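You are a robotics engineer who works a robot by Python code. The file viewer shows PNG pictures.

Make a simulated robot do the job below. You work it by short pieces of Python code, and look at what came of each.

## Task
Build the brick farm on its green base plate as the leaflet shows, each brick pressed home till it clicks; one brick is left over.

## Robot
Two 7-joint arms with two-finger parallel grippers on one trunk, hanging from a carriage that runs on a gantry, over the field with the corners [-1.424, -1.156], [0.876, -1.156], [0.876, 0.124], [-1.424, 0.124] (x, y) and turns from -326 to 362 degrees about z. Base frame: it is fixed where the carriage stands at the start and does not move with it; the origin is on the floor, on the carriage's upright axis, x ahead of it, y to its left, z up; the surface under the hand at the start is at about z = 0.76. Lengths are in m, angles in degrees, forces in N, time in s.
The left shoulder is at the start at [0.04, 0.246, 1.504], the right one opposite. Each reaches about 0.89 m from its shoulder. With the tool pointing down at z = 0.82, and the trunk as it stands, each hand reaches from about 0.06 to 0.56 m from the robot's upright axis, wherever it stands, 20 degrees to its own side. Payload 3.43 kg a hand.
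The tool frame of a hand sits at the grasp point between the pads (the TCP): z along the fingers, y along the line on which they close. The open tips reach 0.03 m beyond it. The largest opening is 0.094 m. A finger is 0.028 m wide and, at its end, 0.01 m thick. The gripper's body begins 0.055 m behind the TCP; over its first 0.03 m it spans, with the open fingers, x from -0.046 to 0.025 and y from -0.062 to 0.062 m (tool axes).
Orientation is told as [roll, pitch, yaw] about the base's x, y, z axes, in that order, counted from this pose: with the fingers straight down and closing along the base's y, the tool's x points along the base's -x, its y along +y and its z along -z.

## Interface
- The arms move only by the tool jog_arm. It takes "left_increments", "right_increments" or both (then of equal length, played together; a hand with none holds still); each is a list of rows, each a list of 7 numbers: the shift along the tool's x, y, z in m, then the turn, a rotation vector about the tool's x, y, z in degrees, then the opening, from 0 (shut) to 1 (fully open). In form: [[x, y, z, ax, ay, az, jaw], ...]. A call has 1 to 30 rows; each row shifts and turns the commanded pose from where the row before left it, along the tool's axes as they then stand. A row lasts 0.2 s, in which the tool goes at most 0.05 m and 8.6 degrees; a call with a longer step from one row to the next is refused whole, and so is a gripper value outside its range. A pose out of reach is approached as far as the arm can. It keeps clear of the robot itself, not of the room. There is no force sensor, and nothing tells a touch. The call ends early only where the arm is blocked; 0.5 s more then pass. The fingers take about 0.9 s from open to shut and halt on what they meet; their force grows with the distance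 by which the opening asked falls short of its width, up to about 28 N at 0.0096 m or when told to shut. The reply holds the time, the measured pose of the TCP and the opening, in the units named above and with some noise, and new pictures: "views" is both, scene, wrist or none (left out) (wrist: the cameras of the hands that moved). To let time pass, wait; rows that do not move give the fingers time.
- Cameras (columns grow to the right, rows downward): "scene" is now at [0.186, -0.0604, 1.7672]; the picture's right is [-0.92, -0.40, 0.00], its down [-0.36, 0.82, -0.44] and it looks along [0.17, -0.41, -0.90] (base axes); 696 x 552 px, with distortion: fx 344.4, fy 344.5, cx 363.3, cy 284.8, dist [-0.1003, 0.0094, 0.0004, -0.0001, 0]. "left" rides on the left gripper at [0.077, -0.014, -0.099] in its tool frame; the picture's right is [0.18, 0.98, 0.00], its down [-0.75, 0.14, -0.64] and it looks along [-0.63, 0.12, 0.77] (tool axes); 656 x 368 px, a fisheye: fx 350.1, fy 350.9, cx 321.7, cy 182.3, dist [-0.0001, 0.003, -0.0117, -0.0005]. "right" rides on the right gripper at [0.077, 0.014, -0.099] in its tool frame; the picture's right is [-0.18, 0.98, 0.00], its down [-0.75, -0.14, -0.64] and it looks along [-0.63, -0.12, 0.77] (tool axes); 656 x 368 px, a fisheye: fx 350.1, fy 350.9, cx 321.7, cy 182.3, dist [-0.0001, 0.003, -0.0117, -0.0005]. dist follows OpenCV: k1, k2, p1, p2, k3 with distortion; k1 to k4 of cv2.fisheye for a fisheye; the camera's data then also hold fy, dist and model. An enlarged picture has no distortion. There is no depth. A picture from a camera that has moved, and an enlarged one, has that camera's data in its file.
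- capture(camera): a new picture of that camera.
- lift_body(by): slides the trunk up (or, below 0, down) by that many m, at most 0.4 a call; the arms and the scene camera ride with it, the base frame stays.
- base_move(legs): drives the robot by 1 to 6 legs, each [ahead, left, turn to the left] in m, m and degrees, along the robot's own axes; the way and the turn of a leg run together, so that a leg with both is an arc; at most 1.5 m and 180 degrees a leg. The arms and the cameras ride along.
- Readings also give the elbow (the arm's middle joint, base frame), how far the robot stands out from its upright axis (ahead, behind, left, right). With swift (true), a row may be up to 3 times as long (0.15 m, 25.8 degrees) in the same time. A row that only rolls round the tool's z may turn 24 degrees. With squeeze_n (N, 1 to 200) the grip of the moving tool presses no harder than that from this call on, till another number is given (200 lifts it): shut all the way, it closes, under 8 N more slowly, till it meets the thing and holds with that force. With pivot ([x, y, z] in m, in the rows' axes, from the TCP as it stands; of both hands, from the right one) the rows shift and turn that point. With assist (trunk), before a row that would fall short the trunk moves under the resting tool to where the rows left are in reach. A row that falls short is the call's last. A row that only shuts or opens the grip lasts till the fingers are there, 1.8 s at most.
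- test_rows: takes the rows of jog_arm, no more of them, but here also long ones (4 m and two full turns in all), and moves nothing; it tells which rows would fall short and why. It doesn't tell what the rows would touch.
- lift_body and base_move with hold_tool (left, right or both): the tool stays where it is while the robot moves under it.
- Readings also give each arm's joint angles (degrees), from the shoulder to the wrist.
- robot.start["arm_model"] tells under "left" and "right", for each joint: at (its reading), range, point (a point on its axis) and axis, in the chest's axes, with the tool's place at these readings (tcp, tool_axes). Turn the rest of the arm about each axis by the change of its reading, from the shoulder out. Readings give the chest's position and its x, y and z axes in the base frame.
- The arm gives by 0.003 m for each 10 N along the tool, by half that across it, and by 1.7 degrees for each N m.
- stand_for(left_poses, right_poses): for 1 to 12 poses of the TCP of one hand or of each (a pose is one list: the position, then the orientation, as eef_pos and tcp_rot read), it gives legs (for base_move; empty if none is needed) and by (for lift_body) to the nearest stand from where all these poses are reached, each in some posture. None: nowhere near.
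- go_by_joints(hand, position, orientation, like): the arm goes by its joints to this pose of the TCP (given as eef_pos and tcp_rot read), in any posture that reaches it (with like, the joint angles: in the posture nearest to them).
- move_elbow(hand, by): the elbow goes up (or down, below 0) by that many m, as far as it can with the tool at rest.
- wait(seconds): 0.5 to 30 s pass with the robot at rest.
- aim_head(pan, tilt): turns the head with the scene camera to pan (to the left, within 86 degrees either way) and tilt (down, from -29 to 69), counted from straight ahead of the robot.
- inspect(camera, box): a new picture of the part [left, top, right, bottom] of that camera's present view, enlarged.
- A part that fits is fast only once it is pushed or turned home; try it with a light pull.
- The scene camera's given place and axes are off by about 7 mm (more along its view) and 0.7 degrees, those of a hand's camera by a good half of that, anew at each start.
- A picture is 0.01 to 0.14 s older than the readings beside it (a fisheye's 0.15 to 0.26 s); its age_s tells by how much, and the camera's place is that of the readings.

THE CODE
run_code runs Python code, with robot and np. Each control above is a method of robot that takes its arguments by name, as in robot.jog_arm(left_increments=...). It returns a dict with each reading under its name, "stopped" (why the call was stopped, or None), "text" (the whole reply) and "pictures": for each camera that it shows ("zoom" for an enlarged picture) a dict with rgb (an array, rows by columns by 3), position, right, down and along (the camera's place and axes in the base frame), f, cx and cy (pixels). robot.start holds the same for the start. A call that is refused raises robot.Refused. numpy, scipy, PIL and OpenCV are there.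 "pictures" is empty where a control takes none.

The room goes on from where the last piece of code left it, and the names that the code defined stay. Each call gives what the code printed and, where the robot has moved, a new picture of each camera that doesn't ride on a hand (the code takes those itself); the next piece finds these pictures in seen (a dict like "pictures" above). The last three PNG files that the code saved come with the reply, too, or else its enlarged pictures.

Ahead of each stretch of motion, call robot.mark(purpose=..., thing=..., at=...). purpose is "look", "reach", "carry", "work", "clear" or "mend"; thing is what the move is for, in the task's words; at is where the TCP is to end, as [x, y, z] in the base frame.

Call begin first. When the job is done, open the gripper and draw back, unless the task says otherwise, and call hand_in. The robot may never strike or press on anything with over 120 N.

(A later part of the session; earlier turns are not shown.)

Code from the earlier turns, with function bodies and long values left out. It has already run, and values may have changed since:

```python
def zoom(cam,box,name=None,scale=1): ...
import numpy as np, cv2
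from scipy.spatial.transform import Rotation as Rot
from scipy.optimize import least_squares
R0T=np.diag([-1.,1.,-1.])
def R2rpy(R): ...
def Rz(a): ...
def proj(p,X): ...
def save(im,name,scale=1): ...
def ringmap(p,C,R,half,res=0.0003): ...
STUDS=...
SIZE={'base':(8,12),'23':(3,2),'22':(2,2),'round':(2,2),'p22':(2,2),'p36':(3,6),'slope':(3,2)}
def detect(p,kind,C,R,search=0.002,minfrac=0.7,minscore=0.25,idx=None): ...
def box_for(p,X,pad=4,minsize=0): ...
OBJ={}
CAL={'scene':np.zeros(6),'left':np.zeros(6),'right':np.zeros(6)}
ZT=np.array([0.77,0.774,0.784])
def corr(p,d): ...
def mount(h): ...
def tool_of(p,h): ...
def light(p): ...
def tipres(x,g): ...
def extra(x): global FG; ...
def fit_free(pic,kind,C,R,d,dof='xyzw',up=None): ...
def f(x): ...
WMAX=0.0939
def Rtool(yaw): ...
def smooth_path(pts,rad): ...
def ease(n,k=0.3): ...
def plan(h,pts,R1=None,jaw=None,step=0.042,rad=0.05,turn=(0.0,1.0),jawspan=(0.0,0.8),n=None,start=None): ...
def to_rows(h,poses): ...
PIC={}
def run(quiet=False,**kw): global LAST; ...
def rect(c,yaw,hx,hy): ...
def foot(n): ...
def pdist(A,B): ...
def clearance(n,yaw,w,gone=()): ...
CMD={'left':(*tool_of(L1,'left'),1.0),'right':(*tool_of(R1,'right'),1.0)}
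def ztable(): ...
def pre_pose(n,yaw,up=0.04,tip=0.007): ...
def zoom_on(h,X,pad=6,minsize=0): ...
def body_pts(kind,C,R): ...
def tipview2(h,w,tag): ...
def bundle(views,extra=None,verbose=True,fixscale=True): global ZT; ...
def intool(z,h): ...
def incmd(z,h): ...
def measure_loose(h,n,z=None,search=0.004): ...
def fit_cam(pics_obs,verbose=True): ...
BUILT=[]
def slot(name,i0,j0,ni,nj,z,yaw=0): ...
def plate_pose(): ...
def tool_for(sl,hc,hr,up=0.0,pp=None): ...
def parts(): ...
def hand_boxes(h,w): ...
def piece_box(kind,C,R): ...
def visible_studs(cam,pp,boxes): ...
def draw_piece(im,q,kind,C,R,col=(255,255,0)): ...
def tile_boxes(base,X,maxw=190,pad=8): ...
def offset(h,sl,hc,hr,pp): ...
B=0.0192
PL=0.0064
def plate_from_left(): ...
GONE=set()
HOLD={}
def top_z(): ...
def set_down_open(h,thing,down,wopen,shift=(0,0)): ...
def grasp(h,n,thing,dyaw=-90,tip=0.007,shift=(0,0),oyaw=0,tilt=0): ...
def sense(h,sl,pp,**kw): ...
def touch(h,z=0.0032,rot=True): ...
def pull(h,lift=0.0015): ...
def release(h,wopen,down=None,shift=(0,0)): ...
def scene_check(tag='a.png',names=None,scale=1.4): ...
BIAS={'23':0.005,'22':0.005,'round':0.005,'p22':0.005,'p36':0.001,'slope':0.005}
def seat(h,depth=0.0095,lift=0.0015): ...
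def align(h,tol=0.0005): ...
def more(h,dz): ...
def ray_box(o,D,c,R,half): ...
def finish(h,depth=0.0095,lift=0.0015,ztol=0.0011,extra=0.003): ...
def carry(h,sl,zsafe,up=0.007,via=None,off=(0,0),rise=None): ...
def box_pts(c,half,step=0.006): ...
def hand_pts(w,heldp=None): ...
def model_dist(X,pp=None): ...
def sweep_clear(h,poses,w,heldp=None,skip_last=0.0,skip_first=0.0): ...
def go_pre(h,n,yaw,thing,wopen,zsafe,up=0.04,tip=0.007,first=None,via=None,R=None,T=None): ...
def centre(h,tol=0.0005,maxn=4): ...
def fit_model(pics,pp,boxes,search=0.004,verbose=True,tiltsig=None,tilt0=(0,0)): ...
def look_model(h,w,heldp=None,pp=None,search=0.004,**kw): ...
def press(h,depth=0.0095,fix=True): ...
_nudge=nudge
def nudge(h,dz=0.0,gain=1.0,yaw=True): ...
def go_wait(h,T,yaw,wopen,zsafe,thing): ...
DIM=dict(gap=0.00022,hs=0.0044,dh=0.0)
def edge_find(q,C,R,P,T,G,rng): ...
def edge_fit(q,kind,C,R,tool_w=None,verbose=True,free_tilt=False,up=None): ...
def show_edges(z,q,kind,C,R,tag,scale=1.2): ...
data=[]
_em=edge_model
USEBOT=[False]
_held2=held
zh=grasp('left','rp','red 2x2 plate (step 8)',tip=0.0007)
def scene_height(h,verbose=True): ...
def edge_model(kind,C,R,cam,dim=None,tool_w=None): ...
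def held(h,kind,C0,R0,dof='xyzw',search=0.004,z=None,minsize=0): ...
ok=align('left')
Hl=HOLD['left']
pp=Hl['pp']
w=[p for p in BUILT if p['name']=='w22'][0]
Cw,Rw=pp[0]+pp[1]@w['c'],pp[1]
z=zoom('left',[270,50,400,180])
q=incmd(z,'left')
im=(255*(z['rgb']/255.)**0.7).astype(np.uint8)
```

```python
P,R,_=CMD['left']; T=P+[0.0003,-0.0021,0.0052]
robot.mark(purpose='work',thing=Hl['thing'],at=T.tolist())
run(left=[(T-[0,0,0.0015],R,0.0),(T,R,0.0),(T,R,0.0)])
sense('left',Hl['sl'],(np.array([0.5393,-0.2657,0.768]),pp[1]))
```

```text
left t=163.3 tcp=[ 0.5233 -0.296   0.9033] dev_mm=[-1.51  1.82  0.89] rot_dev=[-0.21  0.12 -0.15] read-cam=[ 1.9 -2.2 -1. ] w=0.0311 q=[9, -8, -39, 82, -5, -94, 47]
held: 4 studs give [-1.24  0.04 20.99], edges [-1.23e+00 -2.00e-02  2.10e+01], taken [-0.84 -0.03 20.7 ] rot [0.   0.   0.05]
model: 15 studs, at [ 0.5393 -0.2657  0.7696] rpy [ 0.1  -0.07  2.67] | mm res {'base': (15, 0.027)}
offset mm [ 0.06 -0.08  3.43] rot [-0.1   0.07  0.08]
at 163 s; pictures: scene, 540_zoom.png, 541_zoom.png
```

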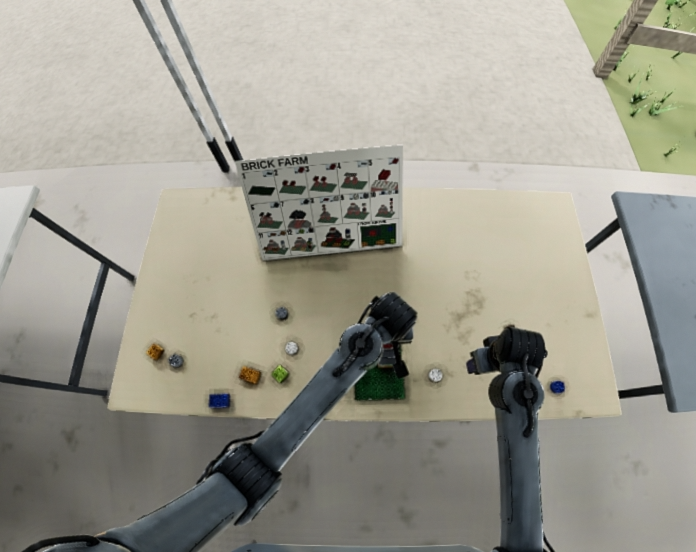

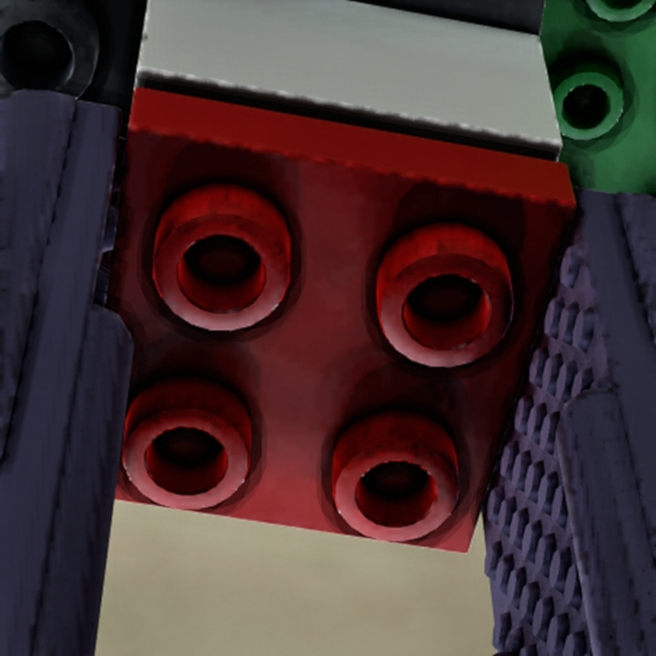

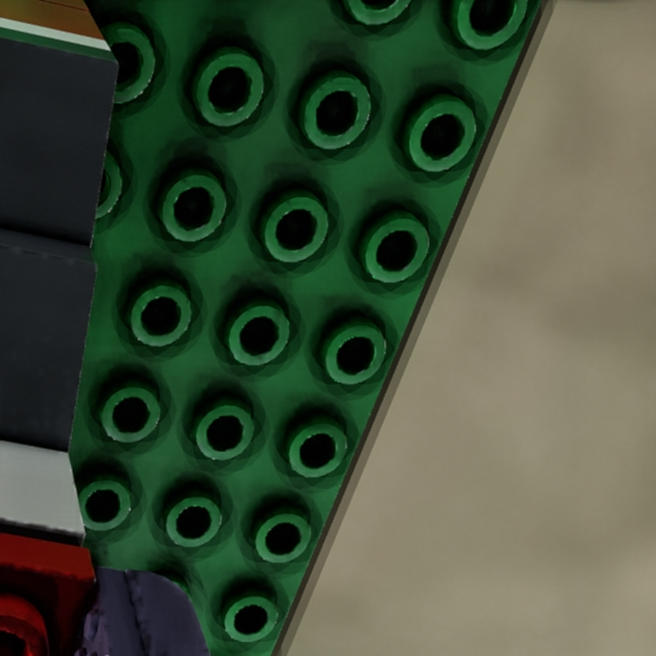

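```python
def centre(h,tol=0.0004,maxn=5):
    H_=HOLD[h]
    for i in range(maxn):
        d=H_['d']; e=np.hypot(*d[:2])
        if e<tol or (d[2]<0.0038 and e<0.0009): return True
        if e>0.004 or abs(H_['rv'][2])>4: return False
        load=H_['zfree']-H_['pp'][0][2]
        nudge(h,dz=float(np.clip(load-0.0004,-0.001,0.003)) if d[2]<0.0048 else 0.004-d[2],gain=1.15)
    return np.hypot(*H_['d'][:2])<tol or (H_['d'][2]<0.0038 and np.hypot(*H_['d'][:2])<0.0009)
def align(h,tol=0.0004):
    H_=HOLD[h]
    if np.hypot(*H_['d'][:2])>0.005 or np.abs(H_['rv']).max()>4: print('too far off; stop'); return False
    nudge(h,dz=0.0052-H_['d'][2])
    if H_['d'][2]>0.0047:
        H_['zfree']=H_['pp'][0][2]
        if np.hypot(*H_['d'][:2])>0.001:
            nudge(h,dz=0.005-H_['d'][2])
            if H_['d'][2]>0.0047: H_['zfree']=H_['pp'][0][2]
    if H_['d'][2]>0.0047: nudge(h,dz=0.0035-H_['d'][2])
    return centre(h,tol,4)
Hl['zfree']=0.7692
ok=finish('left',0.008,lift=0.0012); print(ok); save(HOLD['left']['z']['rgb'],'b.png',0.7)
if ok:
    release('left',0.046)
    yw=OBJ['g_b']['yaw']-90; print(yw,clearance('g_b',yw,0.046,GONE))
    go_pre('left','g_b',yw,'grey round brick (step 9)',0.046,0.95)
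    pp=scene_check('a.png',scale=1.0)
```

```text
left t=164.3 tcp=[ 0.5252 -0.2986  0.8998] dev_mm=[ 0.44 -0.89  9.09] rot_dev=[ 0.34 -0.13 -0.12] read-cam=[-0.6  0.5 -1.3] w=0.0311 q=[9, -8, -39, 81, -5, -93, 47]
held: 4 studs give [-1.2   0.05 20.95], edges [-1.190e+00 -1.000e-02  2.096e+01], taken [-8.100e-01 -2.000e-02  2.066e+01] rot [ 0.    0.   -0.01]
model: 15 studs, at [ 0.5391 -0.2663  0.7606] rpy [-0.34  0.19  2.66] | mm res {'base': (15, 0.031)}
offset mm [-0.19 -0.08  0.41] rot [ 0.34 -0.19  0.1 ]
left t=165.2 tcp=[ 0.5247 -0.2972  0.9006] dev_mm=[ 0.    0.51 -1.1 ] rot_dev=[ 0.1  -0.04 -0.03] read-cam=[ 0.6  0.9 -0.4] w=0.0311 q=[9, -8, -39, 82, -5, -94, 47]
held: 4 studs give [-1.17  0.03 20.89], edges [-1.210e+00 -2.000e-02  2.098e+01], taken [-0.8  -0.03 20.64] rot [0.   0.   0.01]
model: 15 studs, at [ 0.5391 -0.2662  0.7717] rpy [-0.16  0.1   2.69] | mm res {'base': (15, 0.028)}
offset mm [0.01 0.13 0.44] rot [ 0.16 -0.1   0.07]
True
left t=166.1 tcp=[ 0.5245 -0.2975  0.9003] dev_mm=[-0.27  0.19  0.6 ] rot_dev=[ 0.03 -0.06 -0.04] read-cam=[ 1.3 -1.  -1.3] w=0.0461 q=[9, -8, -39, 82, -5, -93, 47]
model: 17 studs, at [ 0.5391 -0.2659  0.7693] rpy [0.08 0.13 2.71] | mm res {'base': (14, 0.038), 'rp': (3, 0.025)}
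plate {'C': array([ 0.53913809, -0.26587151,  0.7700737 ]), 'yaw': 2.7067421803275016}
-53.64886129091448 (69.8, 'w_a')
rows 12 least clearance (mm) (7.0, 'finger', (0.525, -0.298, 0.91))
left t=168.9 tcp=[ 0.8032 -0.3917  0.8354] dev_mm=[-1.71  2.   -0.9 ] rot_dev=[ 0.21  0.13 -0.12] read-cam=[ 1.2 -1.8 -0.3] w=0.0461 q=[10, -1, -3, 73, 1, -84, 38]
model: 70 studs, at [ 0.5384 -0.2656  0.7705] rpy [-0.01  0.04  2.58] | mm res {'base': (64, 0.062), 'sl_b': (1, 0.031), 'sl_d': (1, 0.042), 'rp': (4, 0.024)}
  base 64 [-0.  0.]
  sl_b 1 [-0.04  0.01]
  sl_d 1 [0.03 0.05]
  rp 4 [-0.    0.01]
at 169 s; pictures: scene, b.png, a.png
```

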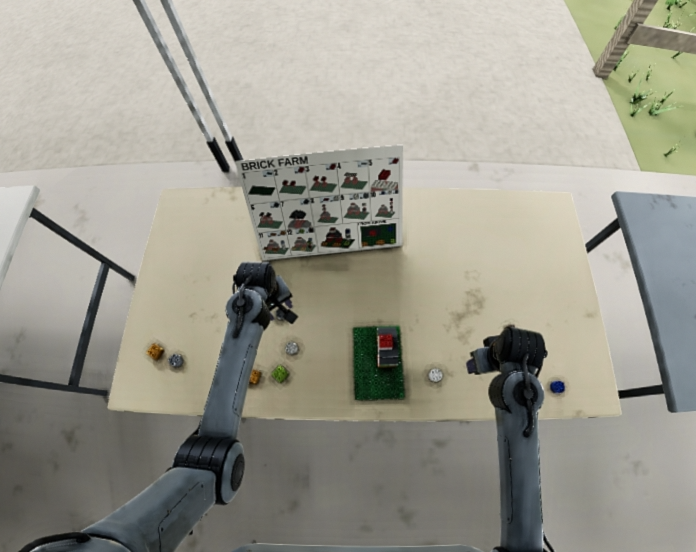

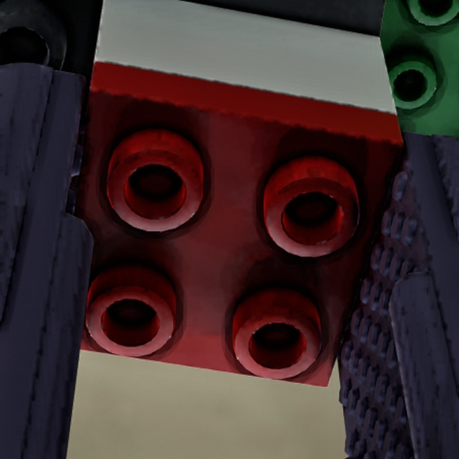

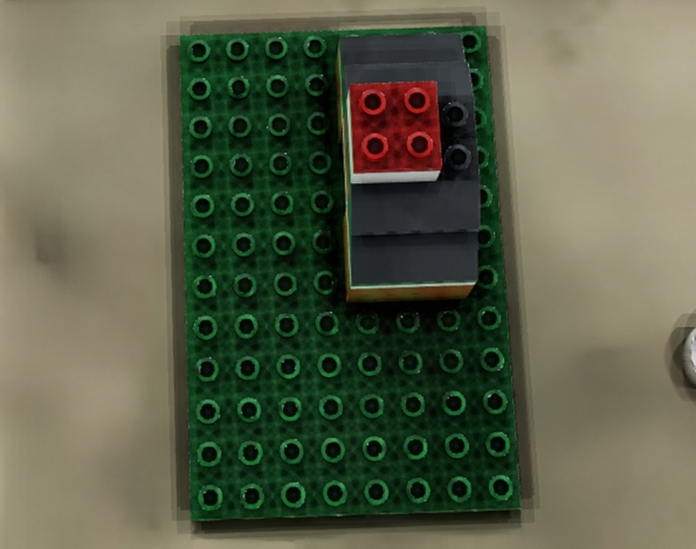

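```python
zh=grasp('left','g_b','grey round brick (step 9)',tip=0.0075)
Hl=HOLD['left']; show_edges(zh,intool(zh,'left'),'round',Hl['hc'],Hl['hr'],'c.png',0.9)
carry('left',slot('g_b',9,1,2,2,B,0),0.86,0.007,via=[[0.64,-0.215,0.865]])
show_edges(Hl['z'],intool(Hl['z'],'left'),'round',Hl['hc'],Hl['hr'],'b.png',0.9)
save(PIC['left']['rgb'],'a.png',1.2)
```

```text
g_b: 4 studs, off [ 1.56 -1.4  -1.78] dyaw 0.23 rms 0.34
left t=170.5 tcp=[ 0.8054 -0.3935  0.7947] dev_mm=[-1.04  1.64 -0.29] rot_dev=[ 0.2  -0.09  0.02] read-cam=[-0.2 -0.5 -0.6] w=0.0307 q=[13, 0, -3, 63, -2, -76, 42]
expected [ 0.   0.  13.9]
held: 4 studs give [-0.28  0.11 11.75], edges [-1.31  0.27 13.  ], taken [-0.41  0.15 12.1 ] rot [0.   0.   0.16]
rows 17 least clearance to the model on the way (mm) (25.5, 'piece', (0.553, -0.207, 0.861))
left t=174.0 tcp=[ 0.5036 -0.2033  0.8089] dev_mm=[-0.41 -0.27  0.52] rot_dev=[ 0.24 -0.06  0.09] read-cam=[ 0.8  0.1 -1.2] w=0.0308 q=[3, -4, -52, 75, 0, -80, 54]
held: 4 studs give [-0.08  0.03 12.2 ], edges [-0.99  0.16 13.18], taken [-0.15  0.06 12.42] rot [0.   0.   5.03]
model: 17 studs, at [ 0.5402 -0.266   0.7673] rpy [-0.26  0.05  2.43] | mm res {'base': (17, 0.034)}
offset mm [-1.44  0.25  9.74] rot [ 0.26 -0.04 -4.76]
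at 174 s; pictures: scene, c.png, b.png, a.png
```

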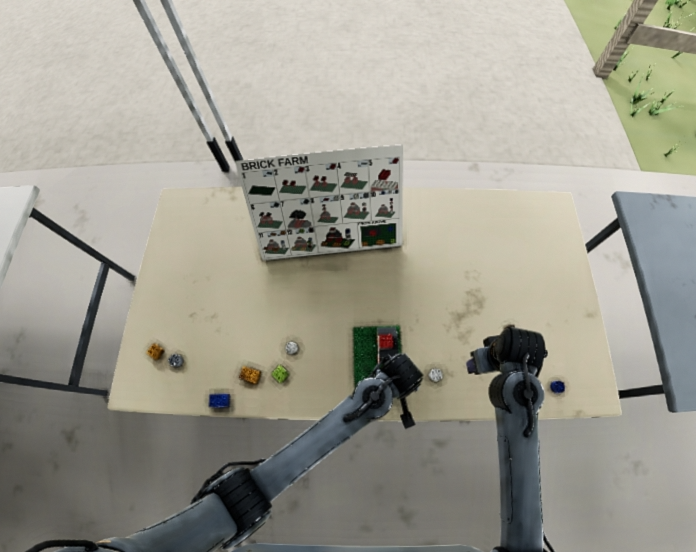

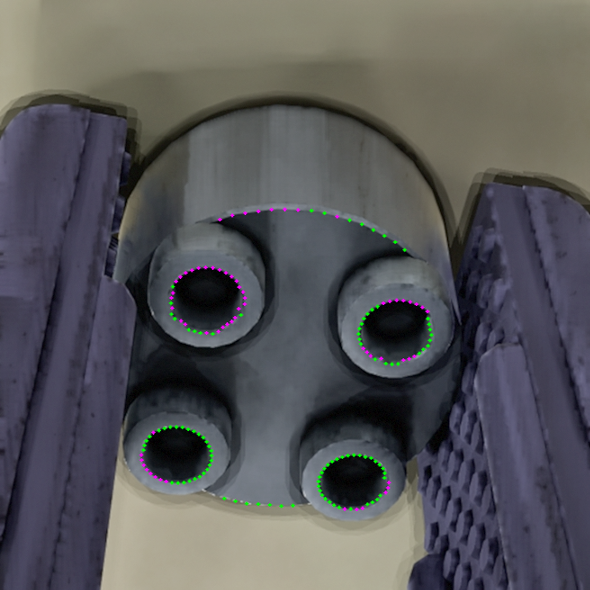

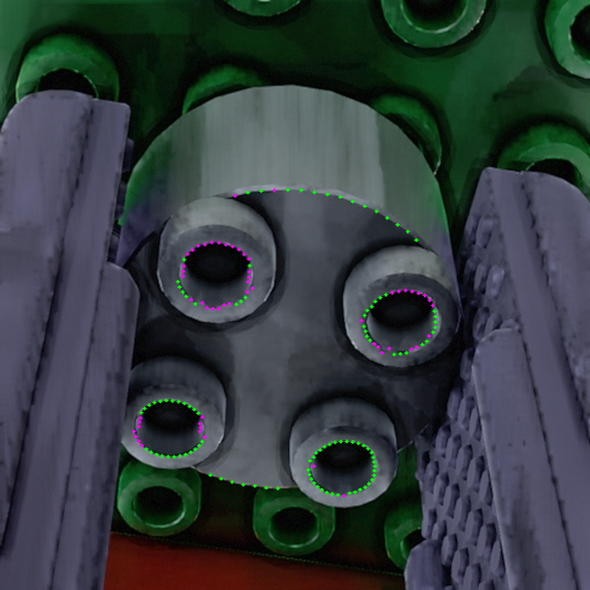

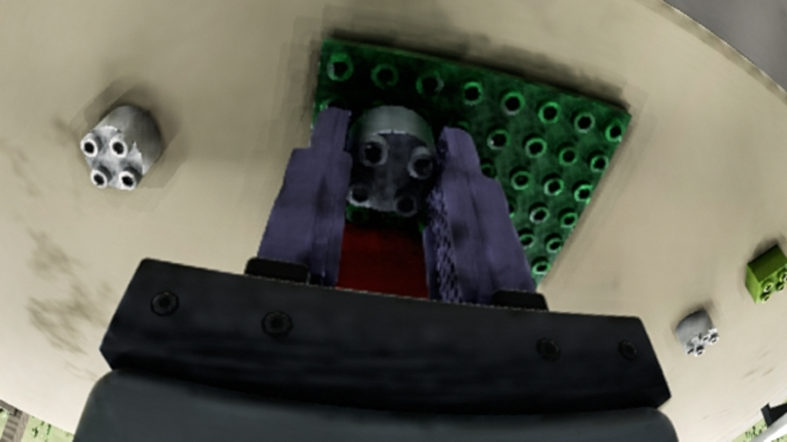

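```python
_em2=edge_model
def edge_model(kind,C,R,cam,dim=None,tool_w=None):
    P,T,G=_em2(kind,C,R,cam,dim,tool_w)
    if kind=='round':
        o=R.T@(cam-C); N=np.cross(T,[0,0,1.]); k=~((G=='top')&(((o-P)*N).sum(1)>0.0)); return P[k],T[k],G[k]
    return P,T,G
Hl=HOLD['left']; z=Hl['z']; q=intool(z,'left')
c,r_,_,d=held('left','round',Hl['hc'],Hl['hr'],z=z)
print([(round(o['rad']*1e3,2),round(o['rms']*1e3,3),round(o['frac'],2)) for o in d])
cf,rf,e=fit_free(q,'round',c,r_,d,'full'); print(cf*1e3,np.degrees(Rot.from_matrix(rf@r_.T).as_rotvec()),e, fit_free(q,'round',c,r_,d)[2])
im=(255*(z['rgb']/255.)**0.7).astype(np.uint8); save(draw_piece(im,q,'round',c,r_),'a.png',1.5)
```

```text
held: 4 studs give [ 0.33 -0.   11.57], edges [ 0.09 -0.04 11.77], taken [ 0.6  -0.06 11.4 ] rot [0.   0.   0.08]
[(np.float64(3.1), np.float64(0.051), np.float64(0.81)), (np.float64(3.04), np.float64(0.091), np.float64(0.9)), (np.float64(2.98), np.float64(0.072), np.float64(0.56)), (np.float64(3.0), np.float64(0.12), np.float64(0.54))]
[ 0.11089984  0.04736071 11.98615154] [ 1.43110988 -1.90113124  0.31229474] 5.671352393736936 6.934699045656211
at 174 s; pictures: a.png
```

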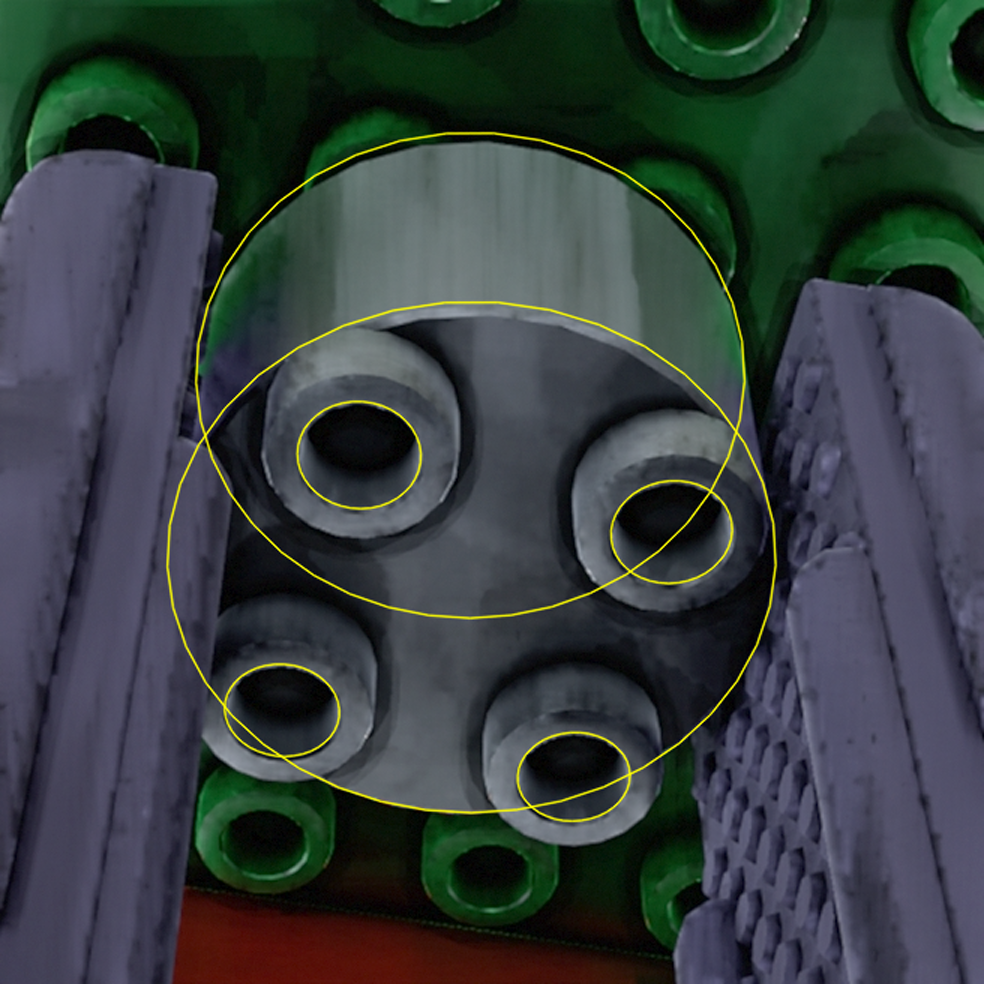

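```python
RIM=dict(r=0.0047,z=-0.0004,rin=0.00302)
_em3=edge_model
def edge_model(kind,C,R,cam,dim=None,tool_w=None):
    P,T,G=_em3(kind,C,R,cam,dim,tool_w); k=G!='hole'; P,T,G=P[k],T[k],G[k]; o=R.T@(cam-C)
    for s in STUDS[kind]:
        a0=np.arctan2(o[1]-s[1],o[0]-s[0])
        for tag,a,rr,zz in(('hole',a0+np.radians(np.arange(-66,67,6)),RIM['rin'],0),('rim',a0+np.pi+np.radians(np.arange(-84,85,6)),RIM['r'],RIM['z'])):
            Q=np.c_[s[0]+rr*np.cos(a),s[1]+rr*np.sin(a),0*a+zz]; t=np.c_[-np.sin(a),np.cos(a),0*a]; k=np.ones(len(a),bool)
            if tool_w:
                X=C+Q@R.T
                for sy in(-1,1): k&=~ray_box(cam,(X-cam)*1.0006,np.array([0,sy*(tool_w/2+0.002),-0.014]),np.eye(3),np.array([0.0145,0.0062,0.03]))
            P=np.vstack([P,Q[k]]);T=np.vstack([T,t[k]]);G=np.r_[G,[tag]*k.sum()]
    return P,T,G
rows=[];rows2=[]
for n,pid,q_,c_,rr_ in data:
    P,T,G=edge_model('23',c_,rr_,q_['position']); e,nn,st,ok,ppm=edge_find(q_,c_,rr_,P,T,G,0.0005); N=np.cross(T,[0,0,1.])
    rr=lambda P1:((proj(q_,c_+P1@rr_.T)-e)*nn).sum(1)/ppm
    r0=rr(P); M=np.c_[r0,(rr(P+1e-4*N)-r0)/0.1,(rr(P+[0,0,1e-4])-r0)/0.1]; rows.append(M[ok&(G=='rim')]); rows2.append(M[ok&(G=='hole')])
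M=np.vstack(rows); s_=least_squares(lambda x:M[:,0]+M[:,1:]@x,np.zeros(2),loss='cauchy',f_scale=0.07); print('rim dr,dz',s_.x,np.median(np.abs(s_.fun)))
RIM['r']+=s_.x[0]*1e-3; RIM['z']+=s_.x[1]*1e-3
M=np.vstack(rows2); s_=least_squares(lambda x:M[:,0]+M[:,1]*x,np.zeros(1),loss='cauchy',f_scale=0.07); print('hole dr',s_.x,np.median(np.abs(s_.fun)))
for n,pid,q_,c_,rr_ in data:
    c2,r2=edge_fit(q_,'23',c_,rr_,verbose=False); print(n,((c2-c_)*1e3).round(2))
for z0 in(11.4,12.4,13.4):
    c0=c+(c-q['position'])/(c-q['position'])[2]*(z0*1e-3-c[2]); c2,r2=edge_fit(q,'round',c0,r_,0.032); print(z0,(c2*1e3).round(2),np.degrees(Rot.from_matrix(r2@Hl['hr0'].T).as_rotvec()).round(2))
show_edges(z,q,'round',c2,r2,'a.png',1.3)
c3,r3=edge_fit(intool(zh,'left'),'round',c2,Hl['hr0'],0.032); print('at the grasp',(c3*1e3).round(2))
```

```text
rim dr,dz [0.02047519 0.04367875] 0.05141404269611001
hole dr [-0.05456938] 0.046884074202468214
r_c [ 0.22 -0.14 -0.39]
r_d [0.09 0.02 0.2 ]
r_d [ 0.11 -0.01 -0.05]
r_b [0.05 0.07 0.11]
  edges: {'top': (7, 0.035, 0.035), 'hole': (87, 0.009, 0.029), 'rim': (88, 0.0, 0.022)}
11.4 [ 0.39  0.02 11.42] [0.   0.   5.35]
  edges: {'top': (7, 0.035, 0.035), 'hole': (87, 0.009, 0.029), 'rim': (88, 0.0, 0.022)}
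12.4 [ 0.39  0.02 11.42] [0.   0.   5.35]
  edges: {'top': (7, 0.035, 0.035), 'hole': (87, 0.009, 0.029), 'rim': (88, 0.0, 0.022)}
13.4 [ 0.39  0.02 11.42] [0.   0.   5.35]
  edges: {'top': (7, 0.037, 0.037), 'hole': (91, -0.009, 0.037), 'rim': (85, -0.004, 0.017)}
at the grasp [ 0.13  0.05 11.12]
at 174 s; pictures: a.png
```

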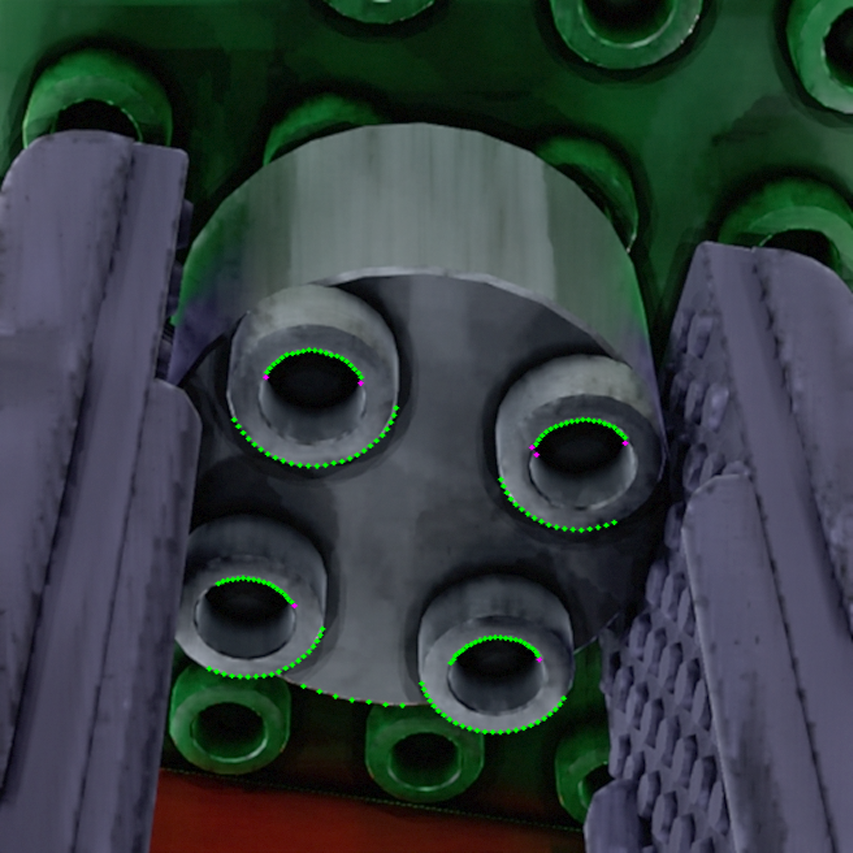

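```python
def held(h,kind,C0,R0,dof='xyzw',search=0.004,z=None,minsize=0):
    if z is None: z=zoom(h,box_for(intool(PIC[h],h),body_pts(kind,C0,R0),10,minsize))
    q=intool(z,h); S=STUDS[kind]; w=0.048 if kind=='23' else 0.032
    # coarse: best shift and turn of the stud pattern
    res=0.0002; m,a=ringmap(q,C0,R0,0.03,res); c0=len(a)//2; n=int(search/res); best=(-1e9,)
    for yw in (np.arange(-12,12.1,1.5) if kind=='round' else [0]):
        Q=np.round(S@Rz(yw)[:2,:2].T/res).astype(int); acc=sum(m[c0+v[1]-n:c0+v[1]+n+1,c0+v[0]-n:c0+v[0]+n+1] for v in Q)
        iy,ix=np.unravel_index(acc.argmax(),acc.shape)
        if acc[iy,ix]>best[0]: best=(acc[iy,ix],(ix-n)*res,(iy-n)*res,yw)
    c=C0+R0@[best[1],best[2],0]; r_=R0@Rz(best[3]); USEBOT[0]=False
    cands=[]
    for c_,rr_ in((c,r_),(C0,R0)):
        try:
            for _ in range(2): c_,rr_=edge_fit(q,kind,c_,rr_,w,verbose=False)
            e=edge_fit.last[1]; cands.append(((np.abs(e)<0.08).sum(),c_,rr_,edge_fit.last))
        except Exception as ex: pass
    ninl,c,r_,edge_fit.last=max(cands,key=lambda t:t[0]); e=edge_fit.last[1]
    print(f"held: at {(c*1e3).round(2)} rot {np.degrees(Rot.from_matrix(r_@R0.T).as_rotvec()).round(2)} inliers {ninl}/{len(e)} med {np.median(np.abs(e)):.3f}")
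    assert ninl>70,'held piece not found'
    return c,r_,z,None
def nudge(h,dz=0.0,gain=1.0,yaw=True):
    H_=HOLD[h]; assert np.hypot(*H_['d'][:2])<0.006 and abs(dz)<0.008 and abs(H_['rv'][2])<8.4,'correction too large'
    return _nudge(h,dz,gain,yaw)
def align(h,tol=0.0004):
    H_=HOLD[h]
    if np.hypot(*H_['d'][:2])>0.005 or np.abs(H_['rv'][:2]).max()>2 or abs(H_['rv'][2])>8.4: print('too far off; stop'); return False
    nudge(h,dz=0.0054-H_['d'][2])
    if H_['d'][2]>0.0047:
        H_['zfree']=H_['pp'][0][2]
        if np.hypot(*H_['d'][:2])>0.001 or abs(H_['rv'][2])>1.5:
            nudge(h,dz=0.005-H_['d'][2])
            if H_['d'][2]>0.0047: H_['zfree']=H_['pp'][0][2]
    if H_['d'][2]>0.0047: nudge(h,dz=0.0035-H_['d'][2])
    return centre(h,tol,4)
Hl['hc'],Hl['hr']=c2,r2
sense('left',Hl['sl'],Hl['pp'])
ok=align('left'); print(ok)
save(HOLD['left']['z']['rgb'],'b.png',0.8)
```

```text
held: at [ 0.48 -0.   11.27] rot [ 0.    0.   -0.01] inliers 173/182 med 0.026
model: 18 studs, at [ 0.5402 -0.266   0.7674] rpy [-0.3   0.13  2.44] | mm res {'base': (18, 0.033)}
offset mm [-1.55  0.86 10.81] rot [ 0.3  -0.11 -4.91]
left t=174.5 tcp=[ 0.5051 -0.204   0.8039] dev_mm=[-0.43 -0.2   0.93] rot_dev=[ 0.31  0.01 -0.12] read-cam=[ 0.9 -0.3 -1.1] w=0.0308 q=[3, -4, -51, 74, 2, -80, 56]
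held: at [ 0.44  0.   11.32] rot [ 0.    0.   -0.02] inliers 175/182 med 0.023
model: 16 studs, at [ 0.543  -0.2647  0.7665] rpy [-0.3  -0.04  5.  ] | mm res {'base': (16, 0.039)}
offset mm [-0.02  0.28  6.31] rot [ 0.3   0.05 -2.55]
left t=175.2 tcp=[ 0.5049 -0.2037  0.804 ] dev_mm=[-0.67  0.38  2.38] rot_dev=[ 0.26  0.07 -0.27] read-cam=[ 0.8 -1.  -1.3] w=0.0308 q=[3, -4, -51, 74, 4, -80, 57]
held: at [ 0.47 -0.   11.29] rot [0.   0.   0.03] inliers 171/182 med 0.027
model: 16 studs, at [ 0.542  -0.2652  0.7682] rpy [-0.25 -0.06  4.1 ] | mm res {'base': (16, 0.033)}
offset mm [0.04 0.03 3.3 ] rot [0.25 0.06 0.87]
True
at 175 s; pictures: scene, b.png
```

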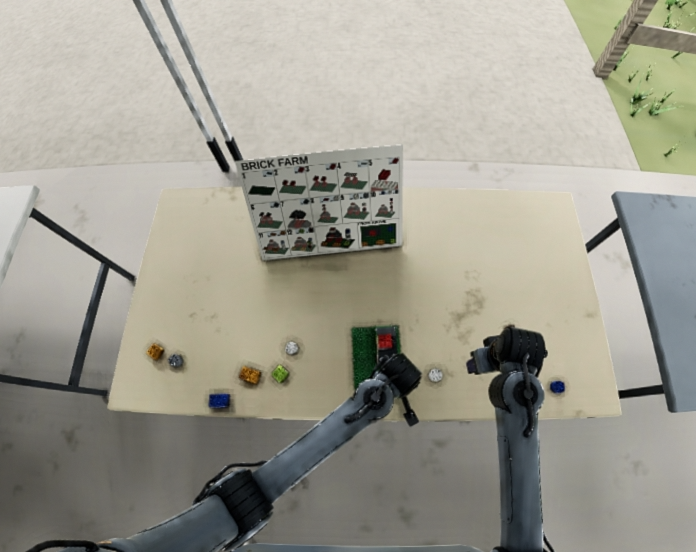

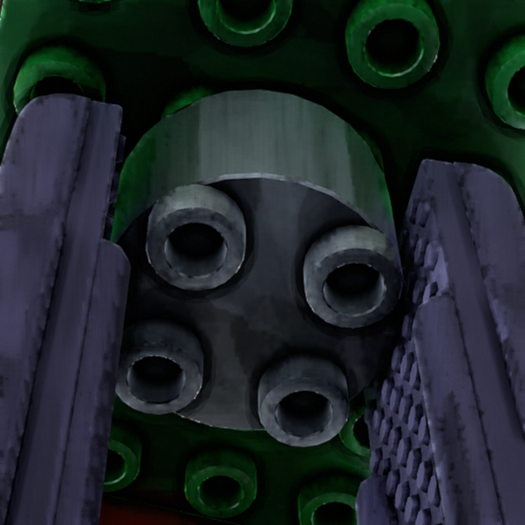

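```python
r=robot.wait(seconds=0.5); PIC['left']=robot.capture(camera='left')['pictures']['left']; print(r['time_s'],r['left_tcp_rot'],R2rpy(CMD['left'][1]))
sense('left',Hl['sl'],Hl['pp'],search=0.005)
S=corr(robot.capture(camera='scene')['pictures']['scene'],CAL['scene'])
z=zoom('scene',[345,318,415,405]); save(z['rgb'],'a.png',1.0); save(HOLD['left']['z']['rgb'],'b.png',0.8)
q=corr(z,CAL['scene']); d=detect(q,'base',OBJ['base']['C'],Rz(2.7),0.005); d=[o for o in d if o['k']%8>=4 and o['k']<64]
c,r_,e=fit_free(q,'base',OBJ['base']['C'],Rz(2.7),d,'xyw'); print(len(d),c,R2rpy(r_@R0T),e)
```

```text
175.7 [0.0, 0.2, -79.9] [  0.           0.         -79.68252895]
held: at [ 0.46 -0.   11.29] rot [0. 0. 0.] inliers 174/182 med 0.027
model: 15 studs, at [ 0.542  -0.2653  0.7681] rpy [-0.29 -0.09  4.09] | mm res {'base': (15, 0.03)}
offset mm [-0.01  0.07  3.47] rot [0.29 0.09 0.87]
30 [ 0.54034013 -0.26526156  0.7700737 ] [0.         0.         3.89315813] 0.10821711301822677
at 176 s; pictures: scene, a.png, b.png
```

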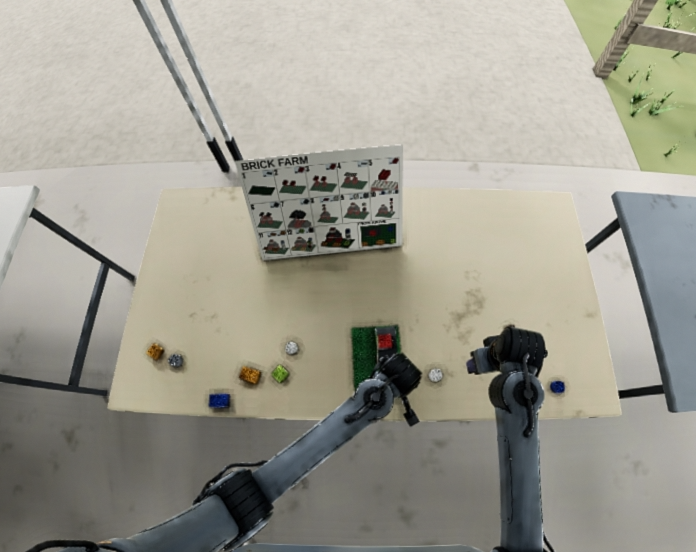

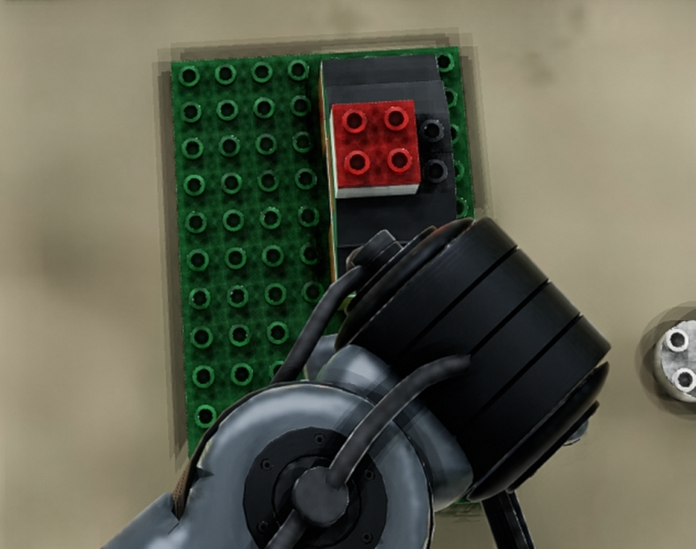

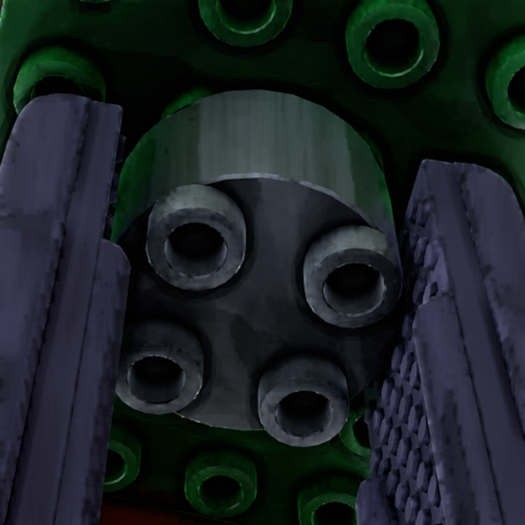

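```python
def _nudge(h,dz=0.0,gain=1.0,yaw=True):
    H_=HOLD[h]; pp=H_['pp']; d=H_['d']; P,R,_=CMD[h]
    T=P+pp[1]@[-d[0]*gain,-d[1]*gain,0]+[0,0,dz]; R1=R
    if yaw and abs(H_['rv'][2])>0.6:
        R1=Rz(-H_['rv'][2])@R; T=T+(R-R1)@H_['hc']*[1,1,0]
    robot.mark(purpose='work',thing=H_['thing'],at=T.tolist())
    run(**{h:[(T,R1,0.0)]*4})
    return sense(h,H_['sl'],pp)
def _press(h,depth=0.0095,fix=True):
    H_=HOLD[h]; sl=H_['sl']; pp=H_['pp']; P,R,_=CMD[h]; d=H_['d']
    T=P+(pp[1]@[-d[0],-d[1],0] if fix and d[2]>0.0038 else 0)
    T[2]=H_['zfree']+sl['c'][2]-(R@H_['hc'])[2]-depth; assert 0<P[2]-T[2]<0.018
    robot.mark(purpose='work',thing=H_['thing'],at=T.tolist())
    n=int(np.ceil((P[2]-T[2])/0.0035)); p=[(np.r_[T[:2],P[2]+(T[2]-P[2])*(i+1)/n],R,0.0) for i in range(n)]; run(**{h:p+[p[-1]]*2})
    g=(pp[0].copy(),pp[1]); g[0][2]=H_['zfree']-depth
    return sense(h,sl,g,search=0.005)
def pull(h,lift=0.0015):
    H_=HOLD[h]; sl=H_['sl']; pp=H_['pp']; P,R,_=CMD[h]
    up=ZT[0]+0.0003-pp[0][2]+lift; T=P+[0,0,up]; assert 0<up<0.02
    robot.mark(purpose='work',thing=H_['thing']+', light pull',at=T.tolist())
    run(**{h:[(P+[0,0,up*0.6],R,0.0)]+[(T,R,0.0)]*3}); H_['lift']=lift
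    return sense(h,sl,(pp[0]+[0,0,up],pp[1]))
Hl['zfree']=0.7685
ok=finish('left',0.007,lift=0.0006); print(ok); save(HOLD['left']['z']['rgb'],'b.png',0.8)
```

```text
left t=176.8 tcp=[ 0.5038 -0.2055  0.801 ] dev_mm=[-1.81 -1.37  9.02] rot_dev=[ 0.06  0.04 -0.27] read-cam=[1.7 2.4 0.5] w=0.0308 q=[3, -5, -51, 74, 4, -79, 57]
held: at [4.60e-01 1.00e-02 1.13e+01] rot [ 0.    0.   -0.01] inliers 171/182 med 0.025
model: 15 studs, at [ 0.542  -0.2653  0.7607] rpy [-0.14 -0.04  4.09] | mm res {'base': (15, 0.031)}
offset mm [0.04 0.03 0.94] rot [0.14 0.04 0.88]
left t=177.7 tcp=[ 0.5049 -0.2032  0.8014] dev_mm=[-0.75  0.92 -0.81] rot_dev=[0.42 0.05 0.03] read-cam=[ 0.6 -0.7  1.4] w=0.0308 q=[2, -5, -51, 74, 4, -80, 57]
held: at [ 0.44  0.   11.33] rot [0. 0. 0.] inliers 174/182 med 0.026
model: 16 studs, at [ 0.5421 -0.2652  0.7712] rpy [-0.2   0.02  4.21] | mm res {'base': (16, 0.064)}
offset mm [0.02 0.03 0.75] rot [ 0.2  -0.02  0.76]
True
at 178 s; pictures: scene, b.png
```

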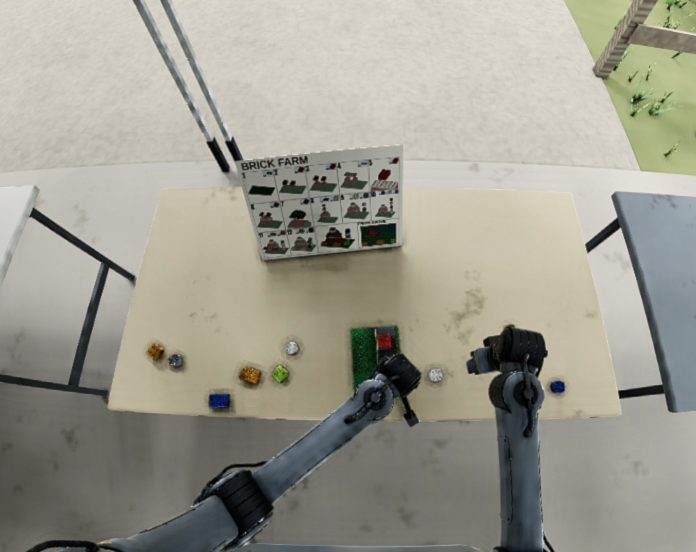

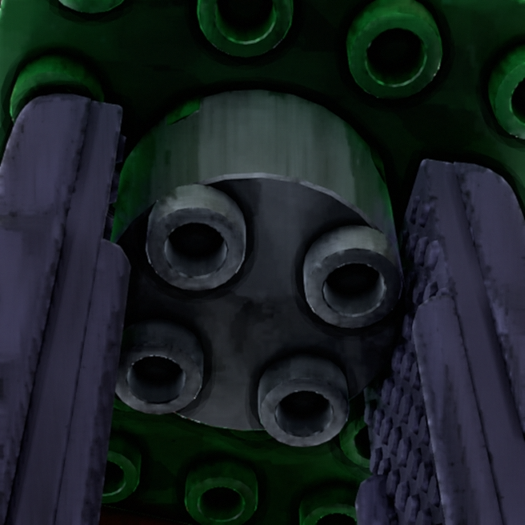

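```python
def placed_offset(h,sl,pp,w=0.046,tag=None):
    k=sl['kind']; C=pp[0]+pp[1]@sl['c']; R=pp[1]@Rz(sl['yaw'])
    z=zoom(h,box_for(incmd(PIC[h],h),body_pts(k,C,R),10)); P,Rt,_=CMD[h]; q=intool(z,h)
    c,r_=Rt.T@(C-P),Rt.T@R
    for _ in range(2): c,r_=edge_fit(q,k,c,r_,w,verbose=False)
    e=edge_fit.last[1]; print('free piece: inliers',(np.abs(e)<0.08).sum(),len(e),end=' ')
    if tag: show_edges(z,q,k,c,r_,tag,1.0)
    return offset(h,sl,c,r_,pp)
set_down_open('left',Hl['thing'],0.0009,0.046)
robot.wait(seconds=0.5); PIC['left']=robot.capture(camera='left')['pictures']['left']
pp,pics,obs=look_model('left',0.046,('round',Hl['hc'],Hl['hr']),(Hl['pp'][0]-[0,0,0.0009],Hl['pp'][1]))
placed_offset('left',Hl['sl'],pp,tag='a.png')
```

```text
left t=178.6 tcp=[ 0.5052 -0.2038  0.8008] dev_mm=[-0.44  0.33 -0.52] rot_dev=[-0.1   0.01  0.06] read-cam=[0.5 0.5 1.7] w=0.0459 q=[3, -4, -52, 74, 4, -79, 57]
model: 14 studs, at [ 0.5425 -0.2649  0.7692] rpy [-0.09 -0.02  4.37] | mm res {'base': (14, 0.037)}
free piece: inliers 216 233 offset mm [ 0.01 -0.    0.71] rot [ 0.   -0.    0.66]
at 179 s; pictures: scene, a.png
```

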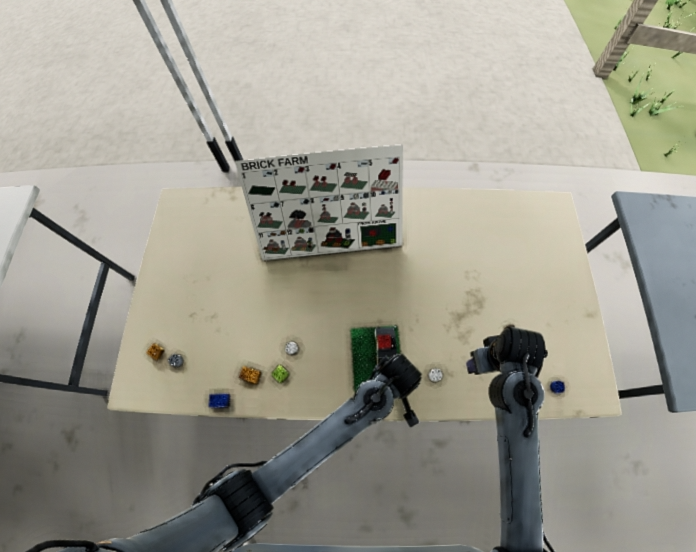

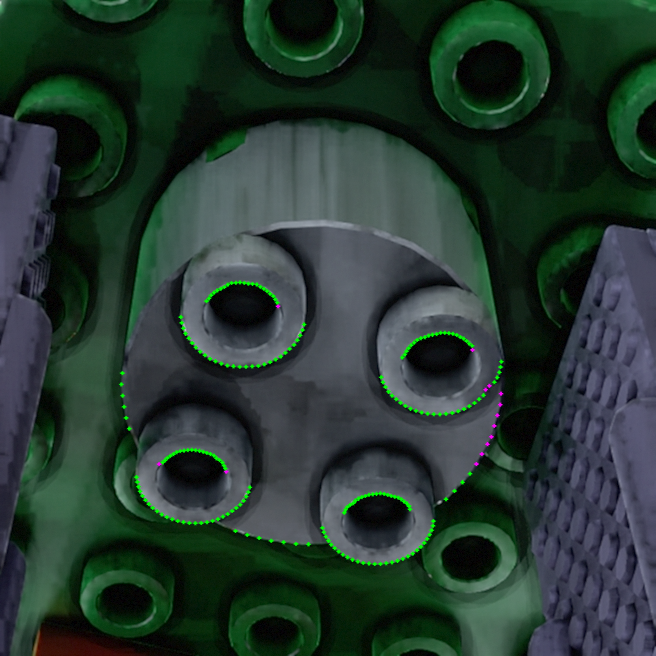

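```python
P,R,_=CMD['left']; T=P+[0,0,0.004]
robot.mark(purpose='mend',thing=Hl['thing'],at=T.tolist())
run(left=[(T,R,0.046/WMAX)]*2+[(T,R,0.0)])
Hl['hc']=Hl['hc']+[0,0,0.004]
d,rv=sense('left',Hl['sl'],pp); Hl['zfree']=Hl['pp'][0][2]
P,R,_=CMD['left']; T=P-[0,0,0.008]
robot.mark(purpose='work',thing=Hl['thing'],at=T.tolist())
run(left=[(P-[0,0,0.003],R,0.0),(P-[0,0,0.006],R,0.0)]+[(T,R,0.0)]*3)
sense('left',Hl['sl'],(Hl['pp'][0]-[0,0,0.007],Hl['pp'][1]))
save(HOLD['left']['z']['rgb'],'b.png',0.8)
```

```text
left t=180.8 tcp=[ 0.5047 -0.2036  0.8059] dev_mm=[-0.88  0.5   0.52] rot_dev=[-0.05  0.01  0.04] read-cam=[ 1.2  1.  -0.1] w=0.0304 q=[2, -4, -52, 75, 4, -80, 57]
held: at [ 0.98 -0.02 16.15] rot [ 0.    0.   -0.12] inliers 175/185 med 0.022
model: 15 studs, at [ 0.5425 -0.2646  0.769 ] rpy [-0.04  0.01  4.58] | mm res {'base': (15, 0.024)}
offset mm [-0.04  0.22  1.02] rot [ 0.04 -0.01  0.5 ]
left t=181.9 tcp=[ 0.5046 -0.2045  0.806 ] dev_mm=[-0.98 -0.37  8.68] rot_dev=[ 0.17  0.1  -0.07] read-cam=[-0.9  1.6 -0.4] w=0.0304 q=[3, -5, -51, 74, 4, -80, 57]
held: at [ 0.86 -0.   16.33] rot [0.   0.   0.03] inliers 176/187 med 0.021
model: 15 studs, at [ 0.5426 -0.2645  0.7619] rpy [-0.31 -0.08  4.71] | mm res {'base': (15, 0.025)}
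offset mm [-0.05  0.07  0.26] rot [0.31 0.08 0.35]
at 182 s; pictures: scene, b.png
```

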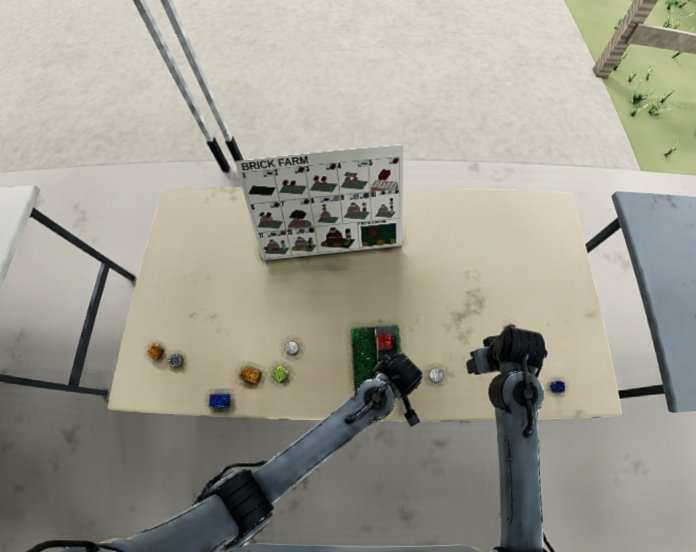

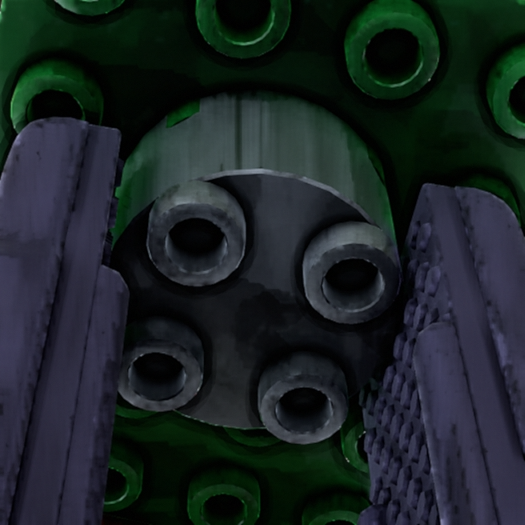

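```python
pull('left',0.0008)
def release(h,wopen,down=None,shift=(0,0),check=True):
    H_=HOLD[h]; down=H_.get('lift',0)+0.0006 if down is None else down
    set_down_open(h,H_['thing'],down,wopen,shift)
    g=(H_['pp'][0]+[shift[0],shift[1],-down],H_['pp'][1])
    pp,pics,obs=look_model(h,wopen,(H_['k'],H_['hc'],H_['hr']),g); H_['pp']=pp
    d,rv=placed_offset(h,H_['sl'],pp,wopen) if check else (np.zeros(3),0)
    BUILT.append(H_['sl'])
    OBJ['base']=dict(C=np.r_[pp[0][:2],ZT[0]],yaw=float(Rot.from_matrix(pp[1]).as_euler('xyz',degrees=True)[2]))
    print('plate',OBJ['base']); return d
d=release('left',0.046)
assert abs(d[2])<0.0005
for n in('w_a','g_a'):
    print(n,[(round(OBJ[n]['yaw']-a),clearance(n,OBJ[n]['yaw']-a,0.046,GONE)) for a in(0,90)])
```

```text
left t=182.8 tcp=[ 0.505  -0.2034  0.8064] dev_mm=[-0.66  0.69 -0.18] rot_dev=[0.12 0.1  0.02] read-cam=[ 2.1  0.2 -2.1] w=0.0304 q=[2, -4, -51, 75, 4, -80, 57]
held: at [ 0.84 -0.02 16.36] rot [ 0.    0.   -0.01] inliers 176/187 med 0.021
model: 16 studs, at [ 0.5426 -0.2645  0.7711] rpy [-0.21 -0.03  4.71] | mm res {'base': (16, 0.036)}
offset mm [-0.02  0.03  0.14] rot [0.21 0.03 0.35]
left t=183.7 tcp=[ 0.506  -0.2042  0.8042] dev_mm=[ 0.39 -0.05 -0.93] rot_dev=[ 0.2  -0.01  0.06] read-cam=[-0.3  1.1 -0.1] w=0.0464 q=[2, -4, -51, 75, 4, -80, 57]
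model: 15 studs, at [ 0.5424 -0.2646  0.7706] rpy [-0.23  0.08  4.73] | mm res {'base': (15, 0.049)}
free piece: inliers 215 234 offset mm [ 0.05 -0.29 -0.28] rot [ 0.   -0.    0.36]
plate {'C': array([ 0.54241079, -0.26457814,  0.7700737 ]), 'yaw': 4.72691606927258}
w_a [(-9, (12.1, 'lime')), (-99, (35.4, 'lime'))]
g_a [(-44, (29.3, 'o22')), (-134, (10.2, 'o22'))]
at 184 s; pictures: scene, 613_zoom.png, 614_zoom.png, 615_zoom.png
```

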